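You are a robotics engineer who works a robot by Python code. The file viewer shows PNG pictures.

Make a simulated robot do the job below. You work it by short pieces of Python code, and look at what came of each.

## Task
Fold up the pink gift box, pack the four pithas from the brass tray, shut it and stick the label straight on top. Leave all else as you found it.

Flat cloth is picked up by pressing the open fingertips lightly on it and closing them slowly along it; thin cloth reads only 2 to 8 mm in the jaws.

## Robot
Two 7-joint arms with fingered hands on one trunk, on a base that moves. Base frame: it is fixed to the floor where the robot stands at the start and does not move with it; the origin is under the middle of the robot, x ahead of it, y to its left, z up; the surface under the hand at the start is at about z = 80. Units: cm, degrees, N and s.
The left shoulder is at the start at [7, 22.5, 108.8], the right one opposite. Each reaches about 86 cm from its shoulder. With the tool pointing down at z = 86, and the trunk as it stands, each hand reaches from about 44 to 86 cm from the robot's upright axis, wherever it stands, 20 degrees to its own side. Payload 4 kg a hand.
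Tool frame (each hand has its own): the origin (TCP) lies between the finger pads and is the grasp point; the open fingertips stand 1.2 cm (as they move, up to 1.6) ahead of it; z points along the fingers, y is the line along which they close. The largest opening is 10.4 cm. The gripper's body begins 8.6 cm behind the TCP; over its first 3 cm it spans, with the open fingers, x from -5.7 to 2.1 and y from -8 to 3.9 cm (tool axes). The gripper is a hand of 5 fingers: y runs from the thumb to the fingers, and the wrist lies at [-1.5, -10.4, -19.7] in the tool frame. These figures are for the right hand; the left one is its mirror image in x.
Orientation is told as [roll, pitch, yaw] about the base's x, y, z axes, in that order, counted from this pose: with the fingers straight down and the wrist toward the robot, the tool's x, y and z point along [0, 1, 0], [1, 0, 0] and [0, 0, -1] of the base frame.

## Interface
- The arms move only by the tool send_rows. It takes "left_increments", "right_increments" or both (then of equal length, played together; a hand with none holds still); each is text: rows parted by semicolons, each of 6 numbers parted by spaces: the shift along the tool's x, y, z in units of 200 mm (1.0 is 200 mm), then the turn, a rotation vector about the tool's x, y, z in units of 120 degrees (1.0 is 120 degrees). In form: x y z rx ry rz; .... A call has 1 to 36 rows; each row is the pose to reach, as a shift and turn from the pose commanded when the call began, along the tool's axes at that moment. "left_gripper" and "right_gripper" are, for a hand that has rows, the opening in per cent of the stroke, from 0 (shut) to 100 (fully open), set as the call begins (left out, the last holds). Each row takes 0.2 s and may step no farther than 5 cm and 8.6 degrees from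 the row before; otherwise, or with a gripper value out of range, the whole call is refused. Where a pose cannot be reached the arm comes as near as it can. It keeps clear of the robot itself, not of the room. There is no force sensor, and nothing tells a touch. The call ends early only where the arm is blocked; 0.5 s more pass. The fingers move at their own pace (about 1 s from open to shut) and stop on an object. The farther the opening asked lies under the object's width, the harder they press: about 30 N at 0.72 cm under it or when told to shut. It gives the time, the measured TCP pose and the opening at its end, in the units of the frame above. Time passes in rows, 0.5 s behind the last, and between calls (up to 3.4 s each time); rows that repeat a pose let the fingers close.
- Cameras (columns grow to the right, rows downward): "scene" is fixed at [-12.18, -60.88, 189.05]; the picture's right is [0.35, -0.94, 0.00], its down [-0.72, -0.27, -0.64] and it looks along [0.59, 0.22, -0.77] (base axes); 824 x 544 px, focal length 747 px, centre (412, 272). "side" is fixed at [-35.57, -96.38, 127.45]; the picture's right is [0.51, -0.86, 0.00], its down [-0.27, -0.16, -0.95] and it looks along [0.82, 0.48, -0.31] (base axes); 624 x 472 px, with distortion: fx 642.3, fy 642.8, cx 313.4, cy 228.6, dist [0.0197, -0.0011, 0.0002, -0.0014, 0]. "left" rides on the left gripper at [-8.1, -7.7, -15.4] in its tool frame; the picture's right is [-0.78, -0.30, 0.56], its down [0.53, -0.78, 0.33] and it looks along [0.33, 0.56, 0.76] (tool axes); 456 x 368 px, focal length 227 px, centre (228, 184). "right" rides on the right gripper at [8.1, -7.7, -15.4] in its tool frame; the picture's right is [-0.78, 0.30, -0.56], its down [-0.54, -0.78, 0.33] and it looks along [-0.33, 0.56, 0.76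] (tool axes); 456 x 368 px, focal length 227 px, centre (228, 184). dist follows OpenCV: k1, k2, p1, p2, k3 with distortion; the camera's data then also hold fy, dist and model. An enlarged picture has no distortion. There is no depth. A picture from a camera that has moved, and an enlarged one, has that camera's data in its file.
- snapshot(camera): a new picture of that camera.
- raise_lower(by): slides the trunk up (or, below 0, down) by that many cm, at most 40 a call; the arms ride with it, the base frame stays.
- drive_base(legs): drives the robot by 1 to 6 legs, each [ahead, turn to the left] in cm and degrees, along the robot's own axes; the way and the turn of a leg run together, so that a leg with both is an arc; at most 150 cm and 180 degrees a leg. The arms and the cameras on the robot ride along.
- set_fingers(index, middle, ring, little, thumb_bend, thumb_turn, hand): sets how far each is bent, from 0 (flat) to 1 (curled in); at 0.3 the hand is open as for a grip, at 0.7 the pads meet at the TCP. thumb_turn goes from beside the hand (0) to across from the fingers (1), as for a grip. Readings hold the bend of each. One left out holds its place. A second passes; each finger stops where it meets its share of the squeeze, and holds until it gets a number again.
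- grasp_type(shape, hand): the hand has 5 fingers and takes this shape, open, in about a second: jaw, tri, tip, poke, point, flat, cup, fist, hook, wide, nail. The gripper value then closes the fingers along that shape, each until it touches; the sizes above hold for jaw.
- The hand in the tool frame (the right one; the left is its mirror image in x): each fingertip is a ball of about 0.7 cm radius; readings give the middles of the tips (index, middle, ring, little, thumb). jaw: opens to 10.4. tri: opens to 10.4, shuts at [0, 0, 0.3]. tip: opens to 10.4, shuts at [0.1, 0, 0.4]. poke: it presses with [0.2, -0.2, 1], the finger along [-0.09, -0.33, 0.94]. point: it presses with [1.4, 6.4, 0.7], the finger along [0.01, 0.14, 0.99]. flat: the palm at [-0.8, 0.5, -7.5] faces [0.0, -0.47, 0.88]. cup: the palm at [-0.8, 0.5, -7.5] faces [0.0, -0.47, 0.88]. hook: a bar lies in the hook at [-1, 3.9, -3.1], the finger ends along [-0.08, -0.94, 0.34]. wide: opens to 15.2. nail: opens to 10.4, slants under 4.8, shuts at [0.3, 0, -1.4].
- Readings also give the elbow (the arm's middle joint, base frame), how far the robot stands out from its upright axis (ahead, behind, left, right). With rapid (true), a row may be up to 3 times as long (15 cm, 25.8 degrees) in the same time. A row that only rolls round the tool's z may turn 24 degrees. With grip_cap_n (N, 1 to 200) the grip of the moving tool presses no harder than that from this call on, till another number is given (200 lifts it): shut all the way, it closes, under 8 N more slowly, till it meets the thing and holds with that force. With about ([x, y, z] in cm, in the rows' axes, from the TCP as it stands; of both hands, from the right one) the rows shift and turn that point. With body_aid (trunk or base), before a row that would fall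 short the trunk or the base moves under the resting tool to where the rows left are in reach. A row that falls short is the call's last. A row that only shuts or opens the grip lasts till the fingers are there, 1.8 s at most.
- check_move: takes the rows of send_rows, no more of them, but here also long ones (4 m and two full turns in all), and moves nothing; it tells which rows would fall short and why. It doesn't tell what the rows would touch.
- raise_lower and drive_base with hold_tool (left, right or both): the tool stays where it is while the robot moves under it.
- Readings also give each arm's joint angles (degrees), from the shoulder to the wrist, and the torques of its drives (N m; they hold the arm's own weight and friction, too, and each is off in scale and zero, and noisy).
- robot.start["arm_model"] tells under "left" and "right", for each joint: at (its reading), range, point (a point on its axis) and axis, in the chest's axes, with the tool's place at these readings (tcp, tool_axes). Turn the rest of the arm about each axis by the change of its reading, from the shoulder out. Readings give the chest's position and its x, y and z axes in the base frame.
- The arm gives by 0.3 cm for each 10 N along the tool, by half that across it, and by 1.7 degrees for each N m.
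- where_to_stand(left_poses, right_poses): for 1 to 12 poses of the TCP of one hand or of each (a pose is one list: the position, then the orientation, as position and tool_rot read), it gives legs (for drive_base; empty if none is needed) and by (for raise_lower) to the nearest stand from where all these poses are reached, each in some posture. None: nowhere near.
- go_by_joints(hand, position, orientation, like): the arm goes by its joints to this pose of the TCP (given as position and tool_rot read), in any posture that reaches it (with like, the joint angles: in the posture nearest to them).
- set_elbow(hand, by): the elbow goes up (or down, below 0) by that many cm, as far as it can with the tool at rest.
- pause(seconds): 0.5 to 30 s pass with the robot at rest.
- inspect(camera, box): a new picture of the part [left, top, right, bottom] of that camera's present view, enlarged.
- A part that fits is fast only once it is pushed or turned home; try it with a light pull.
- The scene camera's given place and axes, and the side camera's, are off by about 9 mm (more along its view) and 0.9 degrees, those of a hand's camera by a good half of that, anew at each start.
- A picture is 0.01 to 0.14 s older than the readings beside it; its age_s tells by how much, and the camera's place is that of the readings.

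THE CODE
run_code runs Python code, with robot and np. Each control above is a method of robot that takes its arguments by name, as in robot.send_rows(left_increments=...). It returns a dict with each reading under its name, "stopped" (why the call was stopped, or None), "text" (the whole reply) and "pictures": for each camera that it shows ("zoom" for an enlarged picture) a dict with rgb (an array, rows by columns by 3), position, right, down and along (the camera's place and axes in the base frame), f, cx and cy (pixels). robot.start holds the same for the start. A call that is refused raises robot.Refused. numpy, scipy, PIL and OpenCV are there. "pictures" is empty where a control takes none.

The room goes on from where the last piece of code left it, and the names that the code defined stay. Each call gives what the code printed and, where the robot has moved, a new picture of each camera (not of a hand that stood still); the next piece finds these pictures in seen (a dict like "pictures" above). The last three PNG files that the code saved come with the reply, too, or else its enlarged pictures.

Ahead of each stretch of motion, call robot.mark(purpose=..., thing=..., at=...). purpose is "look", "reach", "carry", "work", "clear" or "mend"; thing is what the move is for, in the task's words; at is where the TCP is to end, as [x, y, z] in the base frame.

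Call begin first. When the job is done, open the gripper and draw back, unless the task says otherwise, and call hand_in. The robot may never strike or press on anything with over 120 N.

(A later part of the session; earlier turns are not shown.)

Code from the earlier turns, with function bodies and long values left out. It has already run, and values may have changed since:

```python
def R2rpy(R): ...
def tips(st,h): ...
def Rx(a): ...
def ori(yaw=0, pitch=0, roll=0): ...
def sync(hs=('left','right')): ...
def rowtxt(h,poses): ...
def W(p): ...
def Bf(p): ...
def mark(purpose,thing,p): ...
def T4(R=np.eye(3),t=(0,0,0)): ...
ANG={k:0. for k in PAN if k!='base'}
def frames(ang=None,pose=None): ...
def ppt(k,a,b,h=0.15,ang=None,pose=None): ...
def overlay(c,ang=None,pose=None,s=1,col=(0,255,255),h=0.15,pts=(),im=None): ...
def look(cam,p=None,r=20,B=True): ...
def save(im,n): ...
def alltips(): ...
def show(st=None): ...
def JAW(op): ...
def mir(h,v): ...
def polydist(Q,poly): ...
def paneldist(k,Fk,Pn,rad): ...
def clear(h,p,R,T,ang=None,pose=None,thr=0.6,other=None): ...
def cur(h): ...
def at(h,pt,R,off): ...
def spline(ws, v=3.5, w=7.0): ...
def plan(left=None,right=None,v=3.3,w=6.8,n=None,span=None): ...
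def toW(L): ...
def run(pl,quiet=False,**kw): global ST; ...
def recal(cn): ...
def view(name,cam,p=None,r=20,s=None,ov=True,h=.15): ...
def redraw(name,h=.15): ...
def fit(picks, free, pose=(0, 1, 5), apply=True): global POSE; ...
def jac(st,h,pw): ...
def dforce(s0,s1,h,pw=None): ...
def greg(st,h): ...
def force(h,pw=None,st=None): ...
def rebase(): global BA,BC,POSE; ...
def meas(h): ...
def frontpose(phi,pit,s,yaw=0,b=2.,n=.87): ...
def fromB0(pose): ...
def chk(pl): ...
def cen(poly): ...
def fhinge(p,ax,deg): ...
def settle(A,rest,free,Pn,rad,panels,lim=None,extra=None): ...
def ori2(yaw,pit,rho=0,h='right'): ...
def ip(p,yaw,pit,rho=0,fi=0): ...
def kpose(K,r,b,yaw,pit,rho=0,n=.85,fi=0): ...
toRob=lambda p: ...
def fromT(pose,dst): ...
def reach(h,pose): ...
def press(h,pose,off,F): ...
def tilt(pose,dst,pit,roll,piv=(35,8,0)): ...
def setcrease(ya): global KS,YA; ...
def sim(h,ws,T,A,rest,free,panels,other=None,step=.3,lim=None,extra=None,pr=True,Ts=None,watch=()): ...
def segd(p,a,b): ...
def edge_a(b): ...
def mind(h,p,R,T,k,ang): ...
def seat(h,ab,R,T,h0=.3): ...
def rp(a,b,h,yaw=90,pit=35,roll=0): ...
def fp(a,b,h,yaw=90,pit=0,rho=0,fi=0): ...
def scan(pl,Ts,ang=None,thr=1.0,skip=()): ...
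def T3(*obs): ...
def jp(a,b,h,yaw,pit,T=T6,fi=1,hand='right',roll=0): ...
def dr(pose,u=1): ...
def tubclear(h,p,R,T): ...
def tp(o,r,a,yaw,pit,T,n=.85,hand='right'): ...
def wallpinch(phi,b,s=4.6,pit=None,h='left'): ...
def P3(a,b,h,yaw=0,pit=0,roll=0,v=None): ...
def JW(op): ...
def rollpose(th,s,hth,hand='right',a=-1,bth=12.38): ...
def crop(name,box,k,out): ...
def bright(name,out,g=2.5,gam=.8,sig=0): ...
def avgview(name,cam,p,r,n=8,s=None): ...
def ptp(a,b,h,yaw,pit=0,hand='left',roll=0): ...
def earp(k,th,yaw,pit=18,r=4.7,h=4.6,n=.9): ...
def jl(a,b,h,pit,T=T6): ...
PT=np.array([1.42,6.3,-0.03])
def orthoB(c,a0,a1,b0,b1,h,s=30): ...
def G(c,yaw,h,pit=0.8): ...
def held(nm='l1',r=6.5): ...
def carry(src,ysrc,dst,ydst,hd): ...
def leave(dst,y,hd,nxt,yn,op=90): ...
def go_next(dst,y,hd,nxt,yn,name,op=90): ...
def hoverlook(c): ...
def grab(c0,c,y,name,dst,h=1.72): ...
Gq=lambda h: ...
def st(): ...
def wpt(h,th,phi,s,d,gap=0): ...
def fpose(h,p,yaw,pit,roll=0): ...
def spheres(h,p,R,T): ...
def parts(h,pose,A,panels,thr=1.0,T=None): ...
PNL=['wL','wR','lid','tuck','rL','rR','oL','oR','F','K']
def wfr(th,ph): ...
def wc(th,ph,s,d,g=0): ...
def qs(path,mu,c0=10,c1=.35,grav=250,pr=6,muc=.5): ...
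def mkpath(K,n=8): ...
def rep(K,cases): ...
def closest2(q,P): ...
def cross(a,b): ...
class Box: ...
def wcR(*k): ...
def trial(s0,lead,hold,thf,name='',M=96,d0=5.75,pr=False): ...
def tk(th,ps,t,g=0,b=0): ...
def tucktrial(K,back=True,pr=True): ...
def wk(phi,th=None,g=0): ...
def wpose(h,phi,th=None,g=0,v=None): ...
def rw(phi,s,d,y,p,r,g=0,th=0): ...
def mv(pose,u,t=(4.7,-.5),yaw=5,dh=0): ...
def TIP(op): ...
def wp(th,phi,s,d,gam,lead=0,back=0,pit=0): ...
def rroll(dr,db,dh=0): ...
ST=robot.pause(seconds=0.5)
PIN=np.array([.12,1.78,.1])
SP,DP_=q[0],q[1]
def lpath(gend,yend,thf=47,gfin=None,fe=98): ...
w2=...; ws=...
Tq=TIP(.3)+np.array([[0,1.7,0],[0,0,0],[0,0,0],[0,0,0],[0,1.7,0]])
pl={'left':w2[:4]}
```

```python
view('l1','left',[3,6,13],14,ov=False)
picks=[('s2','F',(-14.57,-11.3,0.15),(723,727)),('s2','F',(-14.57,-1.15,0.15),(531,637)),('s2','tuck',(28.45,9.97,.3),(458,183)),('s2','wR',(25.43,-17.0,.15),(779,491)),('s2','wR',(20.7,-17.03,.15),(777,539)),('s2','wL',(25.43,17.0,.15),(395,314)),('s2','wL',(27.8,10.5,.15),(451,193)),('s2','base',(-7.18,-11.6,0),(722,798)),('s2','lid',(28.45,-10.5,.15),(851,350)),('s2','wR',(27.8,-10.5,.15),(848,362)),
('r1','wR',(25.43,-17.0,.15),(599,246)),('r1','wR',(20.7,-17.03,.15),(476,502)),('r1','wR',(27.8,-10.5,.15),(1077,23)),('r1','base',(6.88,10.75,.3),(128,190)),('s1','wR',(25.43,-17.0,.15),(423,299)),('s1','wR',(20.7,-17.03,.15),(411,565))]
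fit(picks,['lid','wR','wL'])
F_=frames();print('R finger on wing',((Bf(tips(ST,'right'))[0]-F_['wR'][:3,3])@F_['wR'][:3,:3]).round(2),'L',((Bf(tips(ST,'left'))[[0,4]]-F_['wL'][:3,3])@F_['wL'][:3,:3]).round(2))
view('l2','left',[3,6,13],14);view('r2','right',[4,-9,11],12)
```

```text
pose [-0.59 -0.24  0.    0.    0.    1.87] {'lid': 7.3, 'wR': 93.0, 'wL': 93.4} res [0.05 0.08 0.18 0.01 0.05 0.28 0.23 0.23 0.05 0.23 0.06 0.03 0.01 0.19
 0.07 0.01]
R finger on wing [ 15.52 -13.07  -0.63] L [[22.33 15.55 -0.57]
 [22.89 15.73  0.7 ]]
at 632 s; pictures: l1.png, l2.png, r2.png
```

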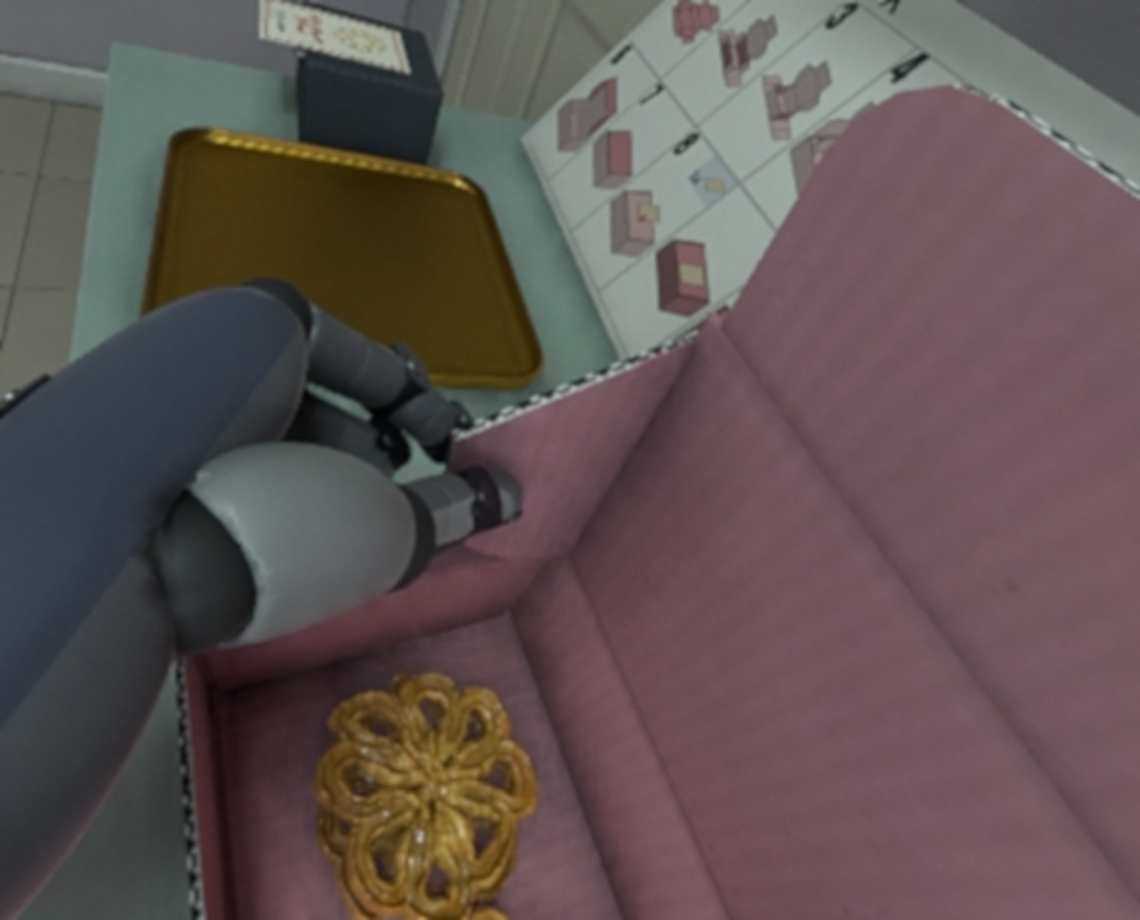

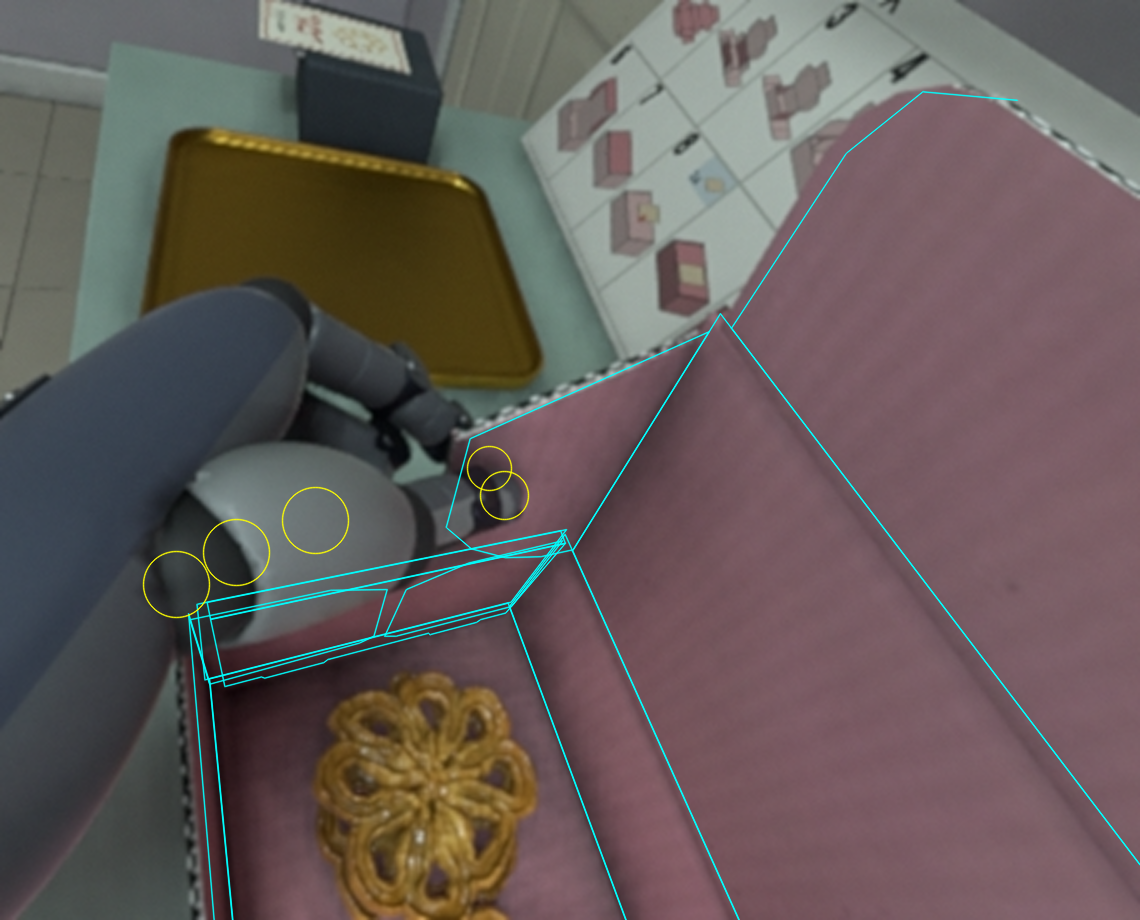

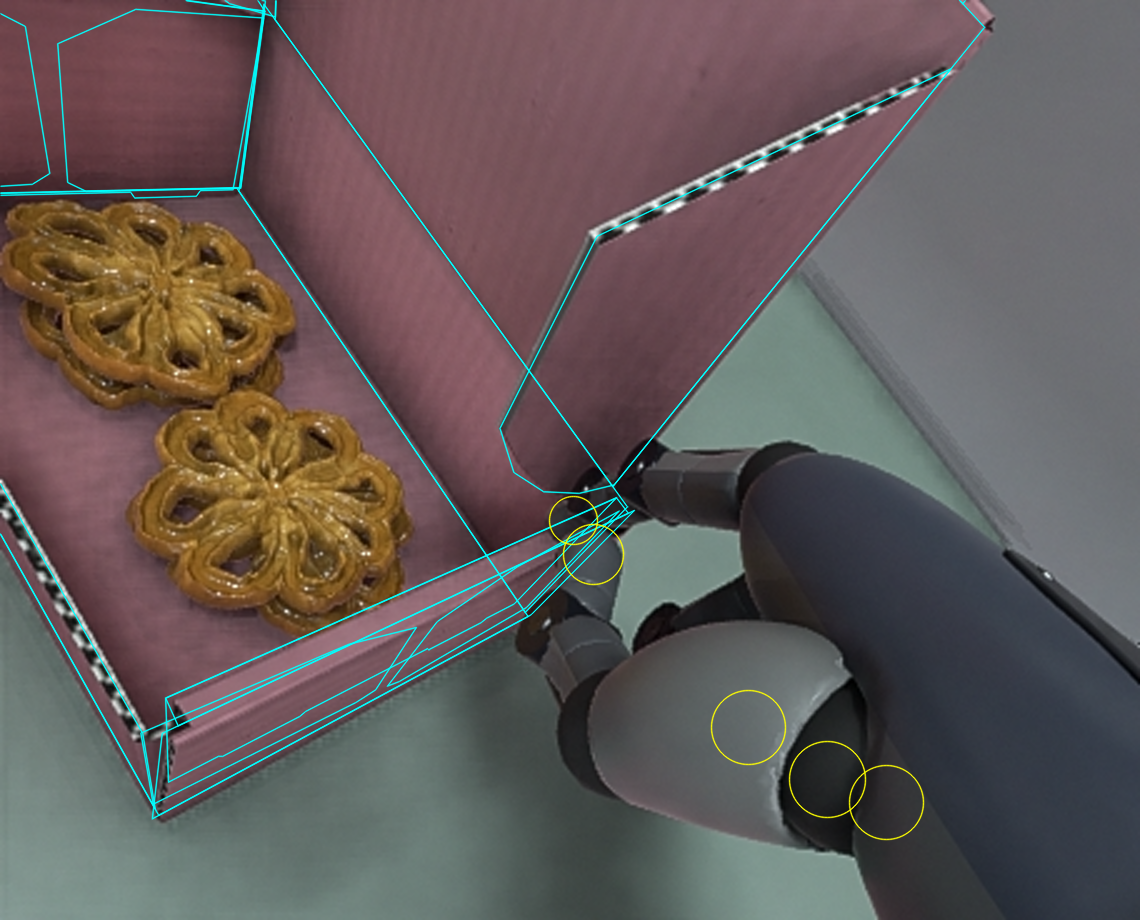

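```python
rebase()
PIN=np.array([.3,1.78,.2]);p,R=meas('left');pc=p+R@mir('left',PIN);o,E=wfr(ANG['lid'],ANG['wL']);q=E@(pc-o);print(q,R2rpy(cur('left')[1]));SP,DP_=q[0],q[1]
y0=R2rpy(cur('left')[1])[2]
def drv(th,off=(-.1,-.25,-.45)):
    po=wp(th,94.5,SP,DP_,35,y0-94.5);return (po[0]+np.array(off),po[1])
print(cur('left')[0],drv(7.3)[0])
pl={'left':[drv(t) for t in(9,11,13.5,16,18.5,21,23.5,26)]}
if chk(pl):
    mark('work','lid of the gift box',drv(45)[0])
    run(pl,grip_cap_n=35);st();print(force('right')[0],Bf(ST['left_elbow']).round(1));ANG.update(wL=94,lid=26,wR=94)
    view('s1','scene',[2,-10.5,11],7,ov=False);view('l1','left',[3,10,10],7,ov=False);view('s2','scene',[3,0,12],20)
```

```text
box [ 52.71 -37.98  79.79] -7.61
[7.90696039 5.13977513 0.08084654] [-54.2          0.          86.13206603]
[ 0.25373038  8.27608382 14.4175005 ] [ 0.38769504  8.0934514  14.43076947]
8 rows: ok
t 634.0 stopped None
left B [-1.28  8.33 13.09] rpy [-56.5  -0.8  86. ] err [0.31 0.24 1.  ] [ 0.7 -1.6 -0.1] open 1.04 tip [0.59, 1.0, 1.0, 1.0, 0.7, 0.99]
   tips [[-0.8, 10.58, 13.11], [-6.69, 8.48, 15.6], [-8.15, 8.45, 14.63], [-9.3, 8.33, 13.88], [-0.61, 9.36, 14.18]]
   q [8.4, -0.7, -53.7, 122.3, -63.8, -109.2, 124.3] tau [-5.01, -2.46, -1.36, -0.53, 2.86, -3.55, -0.45]
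right B [ -0.1  -15.69   7.79] rpy [ 8.  -3.1 34.1] err [-0.18  0.19  0.55] [ 0.1 -1.2  0.7] open 9.6 point [0.29, 1.0, 1.0, 1.0, 0.98, 0.87]
   tips [[4.28, -11.08, 8.29], [0.06, -17.64, 13.34], [0.64, -19.22, 13.65], [1.39, -20.22, 13.84], [1.54, -12.88, 10.92]]
   q [17.4, 43.9, -23.3, 124.6, 51.8, -72.9, 13.4] tau [7.05, 10.44, 3.38, 0.23, -0.18, -0.18, 0.22]
634.0 1.04 [[-0.17, 2.28, 0.28], [0.89, -0.19, -5.89], [-1.22, 1.09, -0.09]] [-1.28  8.33 13.09] [-12.4  -1.2 -19.4] [13.11 15.6  14.18]
[-1.  -1.6 -5.2] [-33.5  20.1   5.4]
at 634 s; pictures: scene, left, side, s1.png, l1.png, s2.png
```

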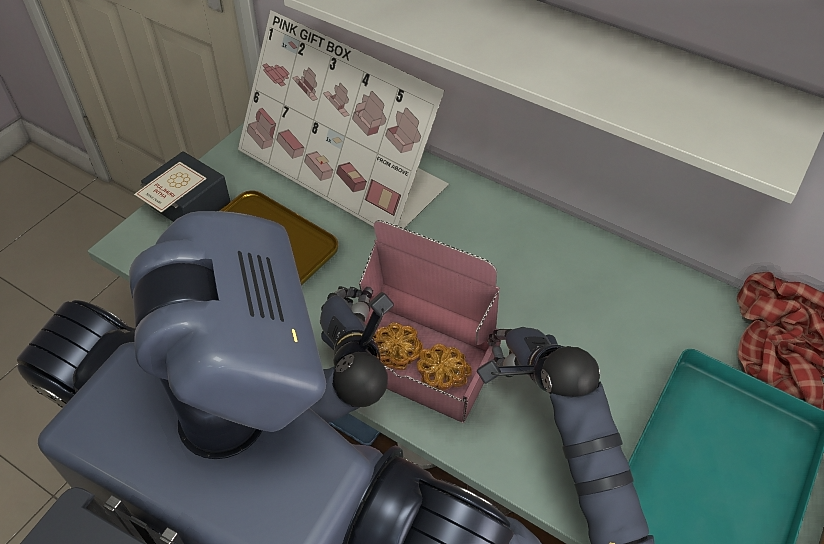

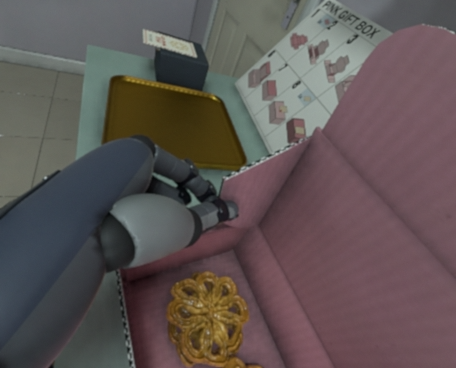

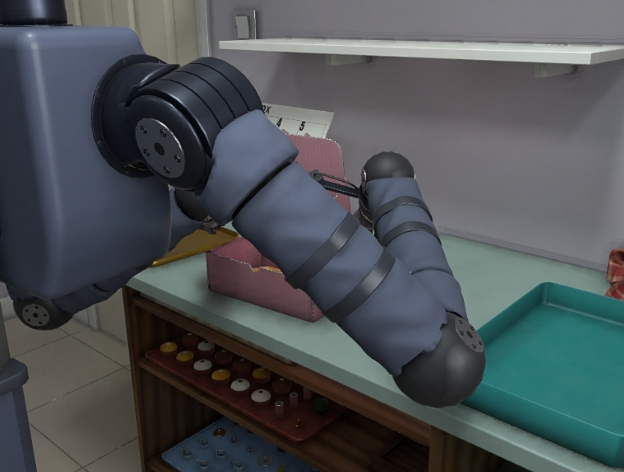

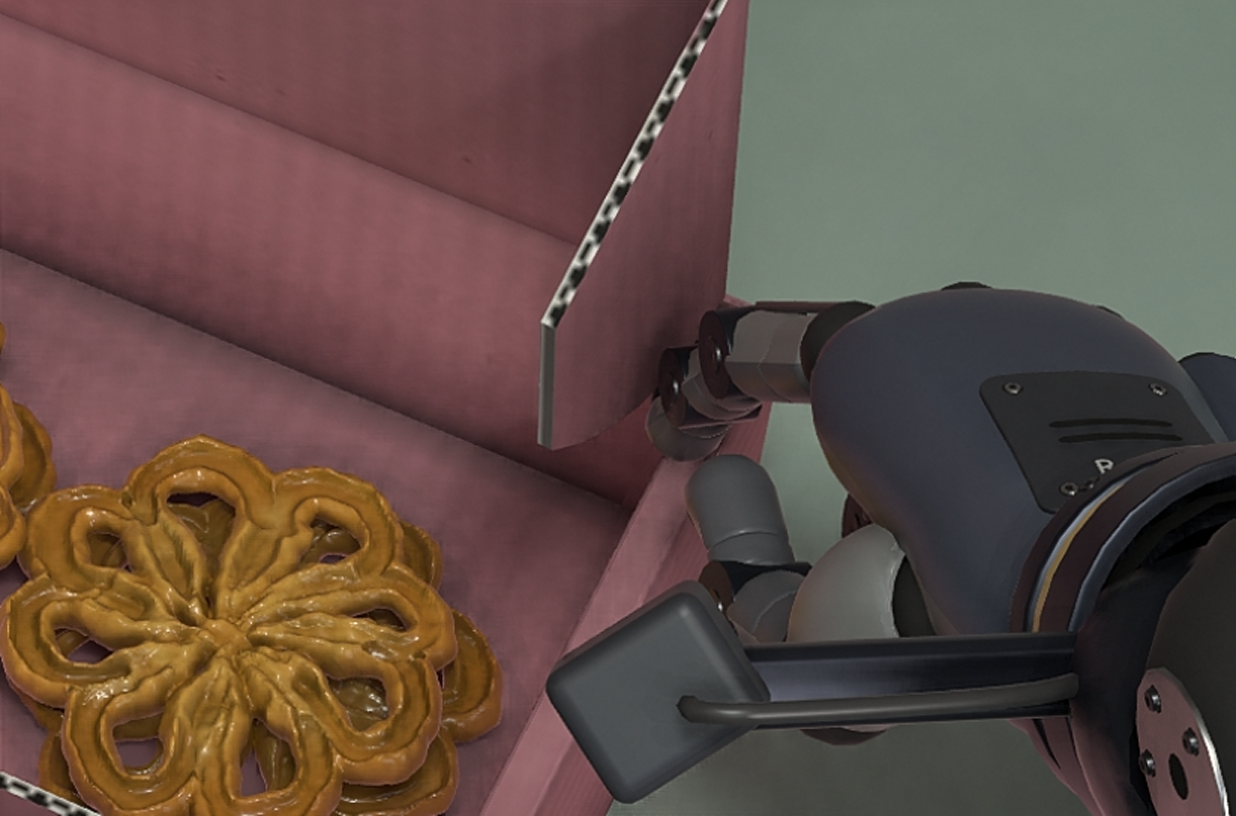

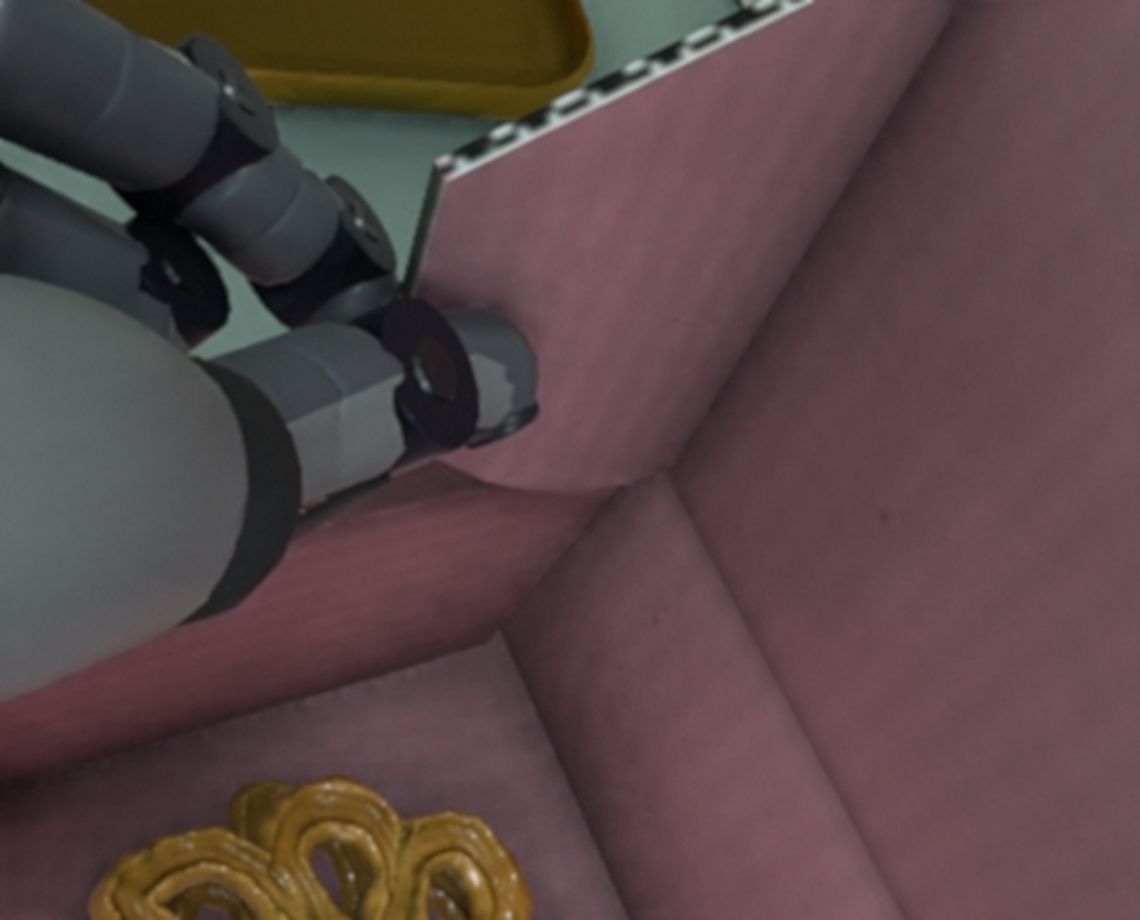

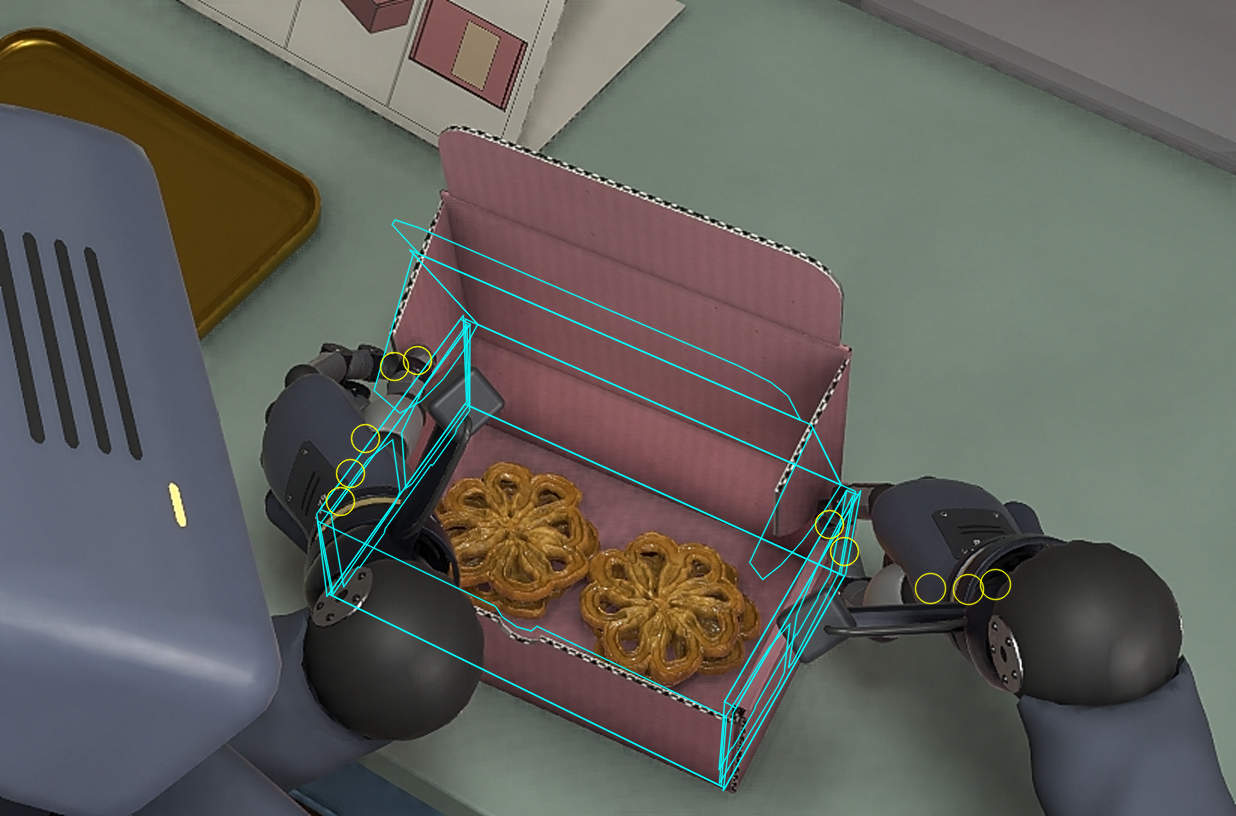

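```python
p,R=cur('left');pl={'left':[(p+[.35,.05,.8],R),(p+[.75,.1,1.6],R),(p+[.95,.1,2.0],R)]}
mark('mend','lid of the gift box',pl['left'][-1][0])
run(pl);st();print(force('right')[0])
view('s1','scene',[4,-10.5,9.5],3.5,ov=False);view('l1','left',[3,8,12],10,ov=False);view('s2','scene',[3,0,12],20,ov=False)
```

```text
t 635.3 stopped None
left B [-0.65  8.44 14.21] rpy [-55.   -0.3  85.9] err [-0.01  0.24  0.12] [ 0.3 -0.  -0.2] open 0.98 tip [0.59, 1.0, 1.0, 1.0, 0.7, 1.0]
   tips [[-0.28, 10.5, 14.06], [-5.99, 8.61, 16.86], [-7.48, 8.57, 15.93], [-8.65, 8.45, 15.22], [-0.04, 9.45, 14.94]]
   q [11.1, -1.7, -52.7, 122.5, -61.8, -111.4, 121.5] tau [5.95, -5.77, 0.17, 4.7, -0.33, 0.7, 0.04]
right B [ -0.04 -15.65   7.79] rpy [ 8.7 -3.2 33.7] err [-0.11  0.23  0.55] [ 0.8 -0.9  0.3] open 0.0 point [0.27, 1.0, 1.0, 1.0, 0.98, 0.87]
   tips [[4.49, -10.95, 8.32], [0.14, -17.67, 13.32], [0.72, -19.25, 13.61], [1.46, -20.25, 13.79], [1.64, -12.88, 10.95]]
   q [17.1, 44.0, -22.9, 124.5, 52.3, -72.7, 13.6] tau [6.1, 9.97, 3.06, 0.77, -0.09, 0.1, -0.15]
635.3 0.98 [[0.0, 2.08, 0.28], [0.89, -0.19, -5.89], [-0.9, 1.06, 0.03]] [-0.65  8.44 14.21] [-1.5 -2.7  1.1] [14.06 16.86 14.94]
[-0.2 -0.5 -5.8]
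at 635 s; pictures: scene, right, left, side, s1.png, l1.png, s2.png
```

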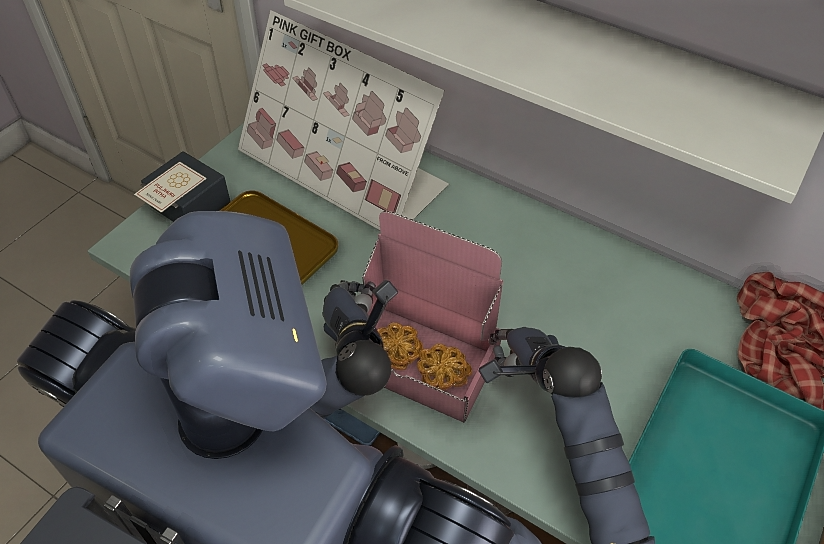

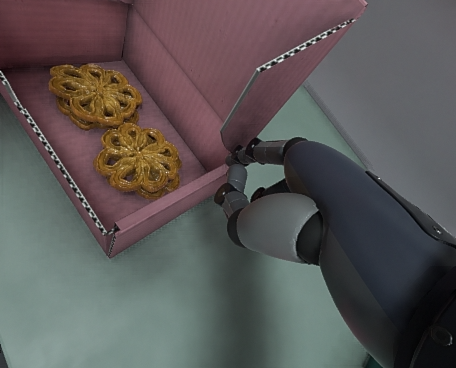

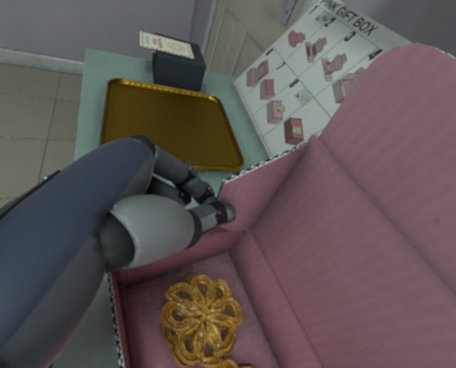

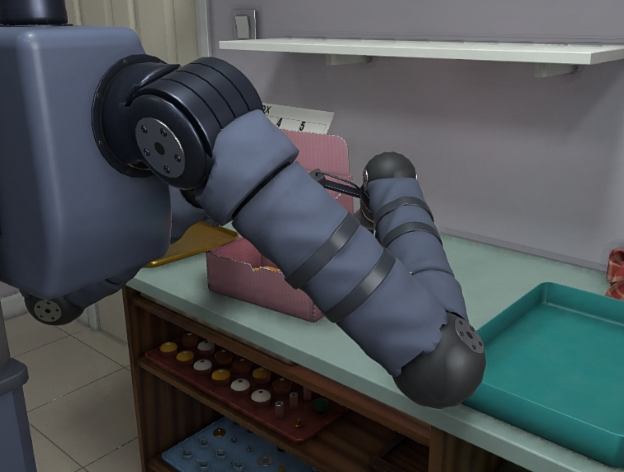

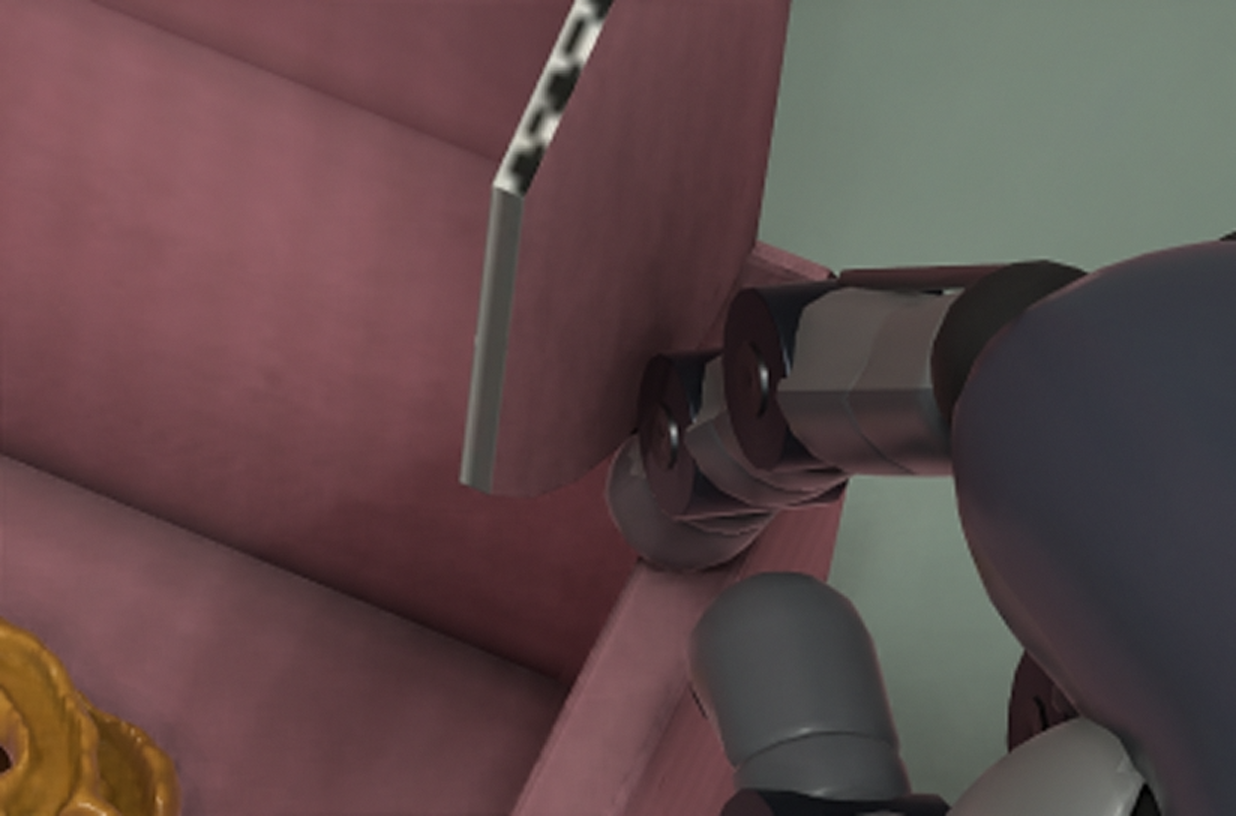

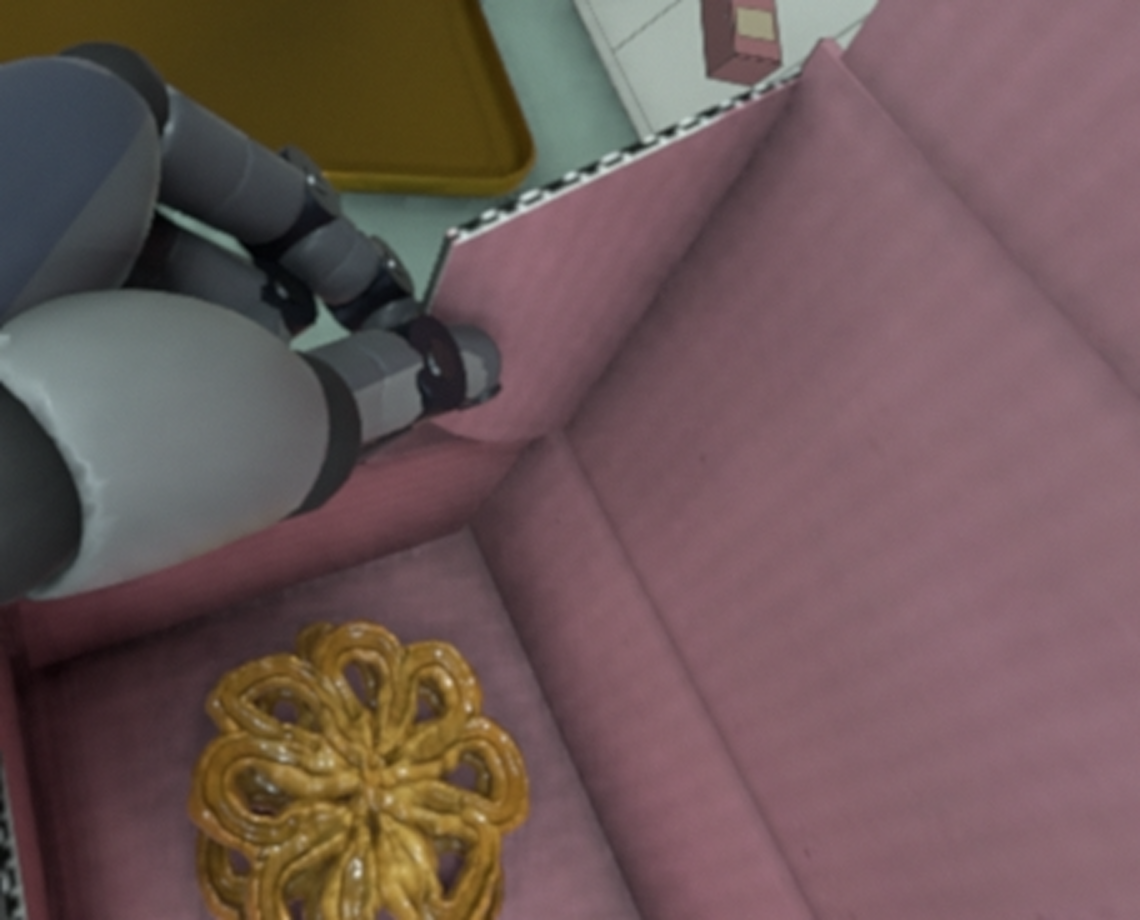

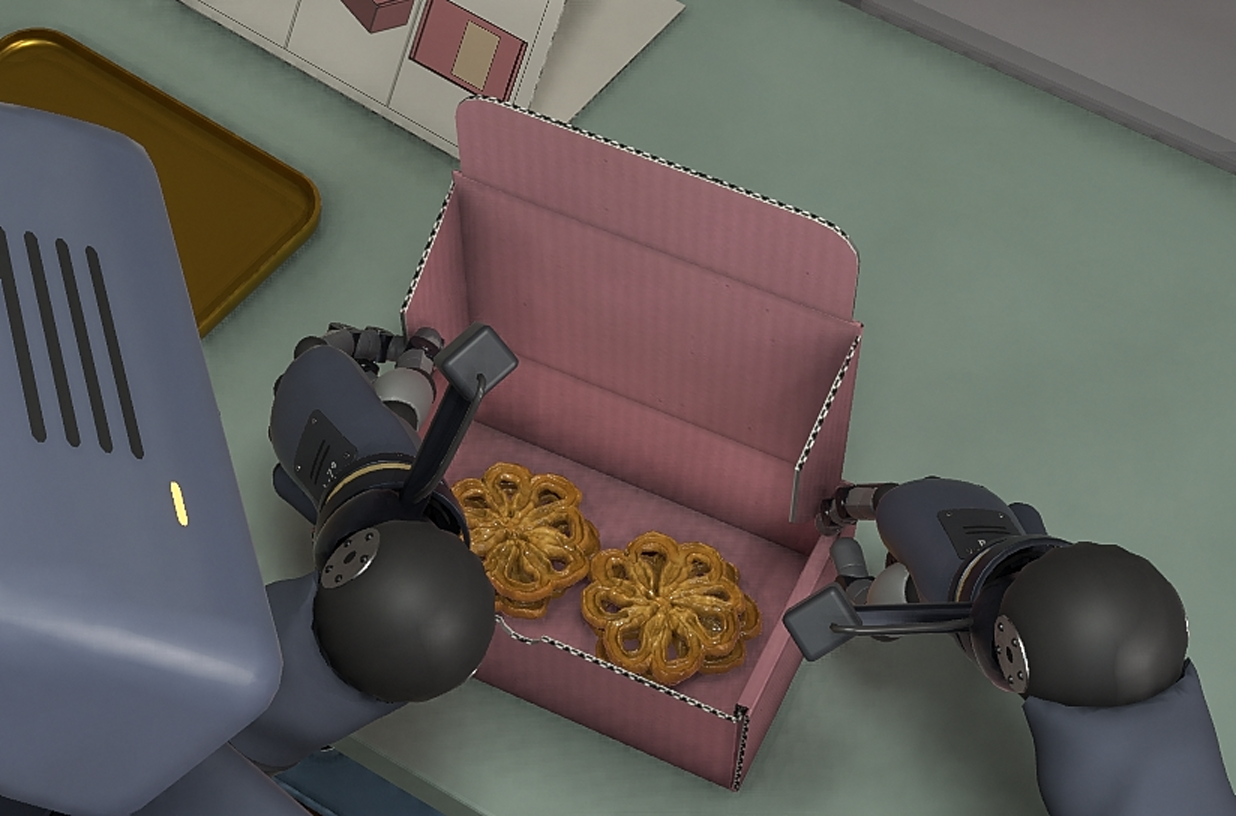

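```python
view('r1','right',[4,-9,11],12,ov=False)
picks=[('s2','F',(-14.57,-11.3,0.15),(737,720)),('s2','F',(-14.57,-1.15,0.15),(542,639)),('s2','tuck',(28.45,9.97,.3),(461,174)),('s2','wR',(25.43,-17.0,.15),(797,470)),('s2','wR',(20.7,-17.03,.15),(793,521)),('s2','wL',(25.43,17.0,.15),(403,311)),('s2','wL',(27.8,10.5,.15),(453,184)),('s2','base',(-7.18,-11.6,0),(736,791)),('s2','lid',(28.45,-10.5,.15),(861,325)),('s2','wR',(27.8,-10.5,.15),(858,337)),
('s1','wR',(25.43,-17.0,.15),(509,189)),('s1','wR',(20.7,-17.03,.15),(476,485)),('l1','wL',(25.43,17.0,.15),(451,236)),('l1','wL',(27.8,10.5,.15),(803,72)),('l1','base',(6.88,10.75,.3),(468,528))]
fit(picks,['lid','wR','wL']);rebase()
F_=frames();print('R finger on wing',((Bf(tips(ST,'right'))[0]-F_['wR'][:3,3])@F_['wR'][:3,:3]-[14.7,-10.5,0]).round(2),Bf(tips(ST,'right'))[0],'L',((Bf(tips(ST,'left'))[[0,4]]-F_['wL'][:3,3])@F_['wL'][:3,:3]-[14.7,10.5,0]).round(2),R2rpy(cur('left')[1]),R2rpy(cur('right')[1]))
view('l2','left',[3,8,12],10);view('r2','right',[4,-9,11],12)
```

```text
pose [-0.46 -0.16  0.    0.    0.    2.94] {'lid': 3.8, 'wR': 91.0, 'wL': 94.5} res [0.04 0.1  0.26 0.05 0.1  0.15 0.14 0.19 0.08 0.16 0.03 0.05 0.23 0.14
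 0.15]
box [ 52.24 -38.08  79.79] -4.67
R finger on wing [ 0.68 -2.61 -0.43] [  4.38215504 -11.03118011   8.32476666] L [[ 6.64  5.86 -0.45]
 [ 7.5   5.71  0.62]] [-55.           0.          83.19328514] [ 8.56343178 -2.00760733 30.47617349]
at 635 s; pictures: r1.png, l2.png, r2.png
```

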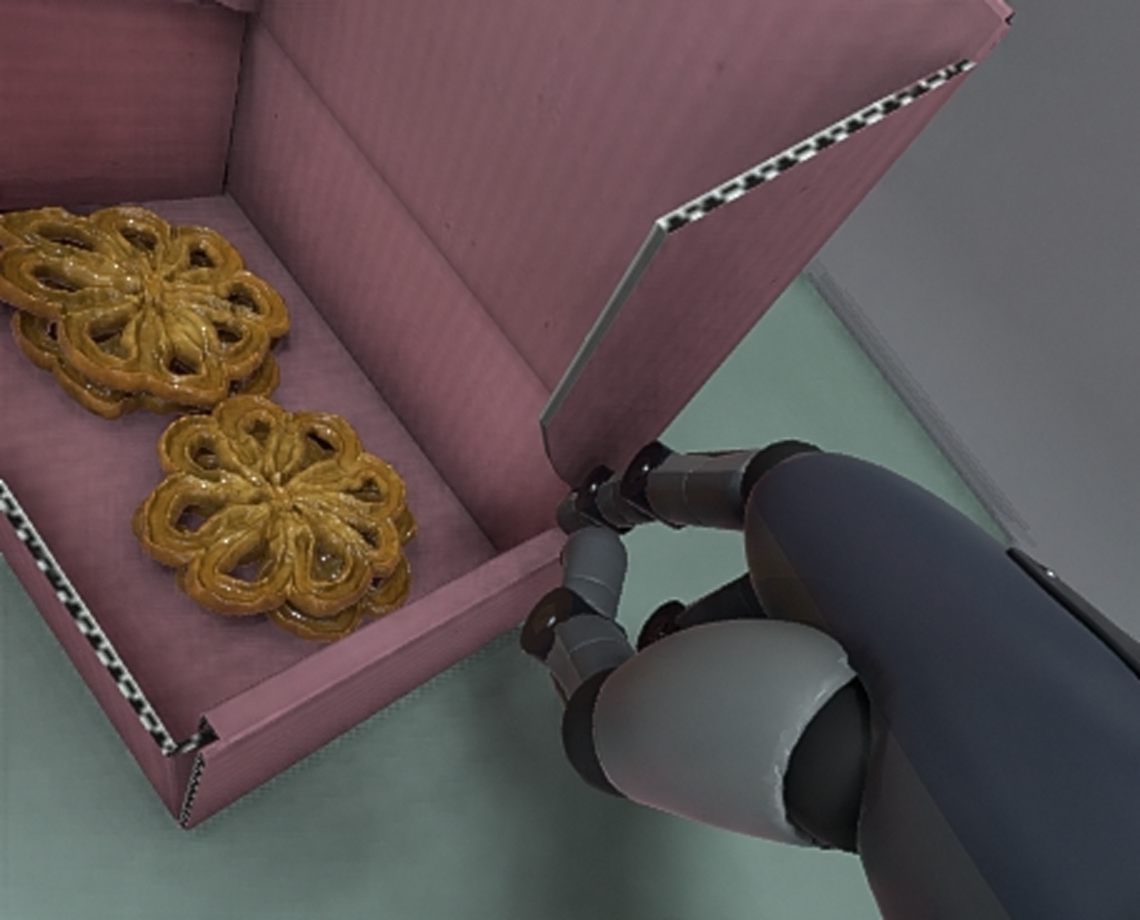

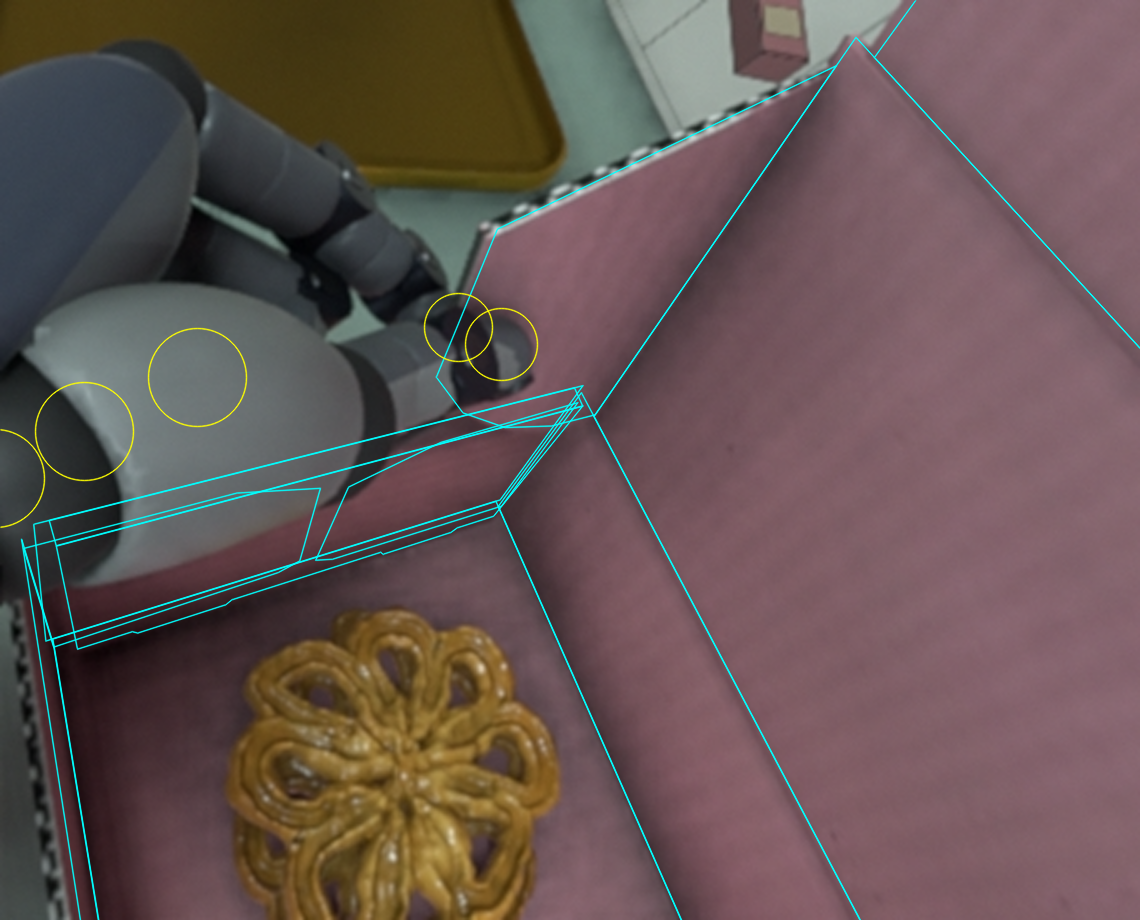

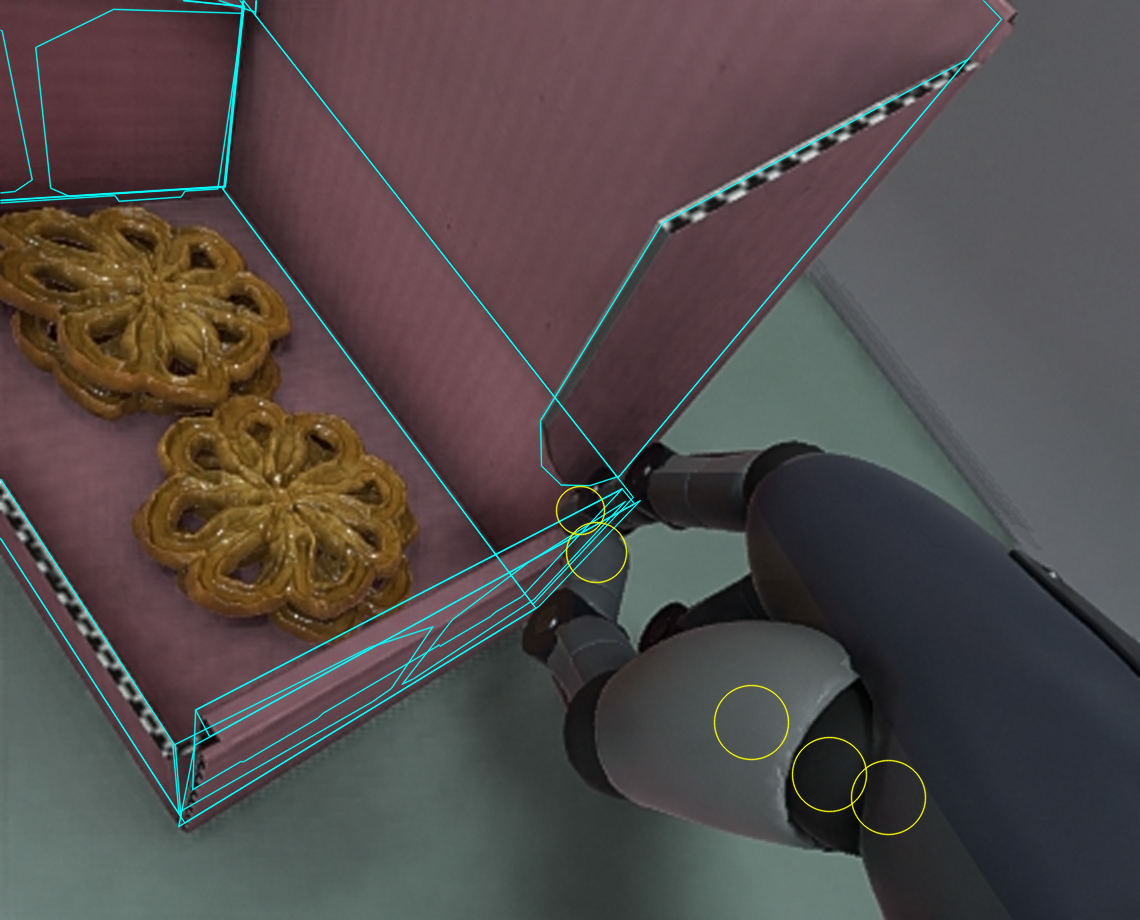

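```python
def rt(p,y=33,pi=4,r=11): return fpose('right',p,y,pi,r)
pr_,Rr=cur('right');print(pr_+Rr@PT)
th=3.8
ws=[(pr_+[0,-.15,.55],Rr),rt((4.4,-11.9,8.75),31,3,9),rt((4.45,-13.2,8.9),33,4,11),rt((4.35,-14.1,9.9),36,4,12),rt((4.1,-14.15,11.4),38,4,13),rt(wcR(th,56,4.6,4.55),38,4,13),rt(wcR(th,68,4.6,4.4),37,4,13),rt(wcR(th,79,4.6,4.3),36,4,12),rt(wcR(th,88,4.6,4.25),35,4,11),rt(wcR(th,94,4.6,4.2),34,4,11)]
print([np.round(w[0]+w[1]@PT,2).tolist() for w in ws],reach('right',ws[-1]))
if chk({'right':ws}):
    mark('mend','right wing of the gift box lid',ws[-1][0])
    run({'right':ws});st();print(force('right')[0]);ANG.update(wR=94)
    view('r1','right',[4,-9,11],12);view('l1','left',[3,8,12],10);view('s2','scene',[3,0,12],20)
```

```text
[  4.43205367 -11.33678578   7.70742339]
[[4.43, -11.49, 8.26], [4.4, -11.9, 8.75], [4.45, -13.2, 8.9], [4.35, -14.1, 9.9], [4.1, -14.15, 11.4], [3.44, -13.75, 12.19], [2.97, -12.94, 12.16], [2.68, -12.15, 12.14], [2.52, -11.5, 12.13], [2.49, -11.05, 12.13]] 31.9
10 rows: ok
t 638.1 stopped None
left B [ 0.35  8.4  14.1 ] rpy [-54.9  -0.3  82.9] err [0.11 0.04 0.01] [ 0.3  0.1 -0.3] open 0.99 tip [0.59, 1.0, 1.0, 1.0, 0.7, 0.99]
   tips [[0.97, 10.44, 14.06], [-4.96, 8.85, 16.76], [-6.45, 8.89, 15.84], [-7.63, 8.83, 15.12], [1.01, 9.47, 14.99]]
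   q [11.0, -1.7, -52.7, 122.5, -61.8, -111.4, 121.6] tau [6.12, -5.0, 0.07, 4.57, -0.41, 0.66, 0.04]
right B [ -1.93 -15.69  11.48] rpy [10.9 -4.1 33.8] err [-0.    0.02  0.1 ] [-0.  -0.1 -0.2] open 9.58 point [0.29, 1.0, 1.0, 1.0, 0.98, 0.87]
   tips [[2.47, -11.05, 12.16], [-1.7, -17.92, 16.92], [-1.12, -19.52, 17.14], [-0.37, -20.53, 17.27], [-0.24, -13.05, 14.73]]
   q [18.6, 47.1, -19.2, 128.1, 60.9, -74.8, 13.4] tau [7.95, 9.01, 4.27, 2.15, 0.41, 1.09, -0.2]
638.1 0.99 [[-0.16, 2.11, 0.33], [0.89, -0.19, -5.89], [-1.02, 1.15, -0.08]] [ 0.35  8.4  14.1 ] [-1.5 -2.1  1. ] [14.06 16.76 14.99]
[-0.3  1.4  0. ]
at 638 s; pictures: scene, right, side, r1.png, l1.png, s2.png
```

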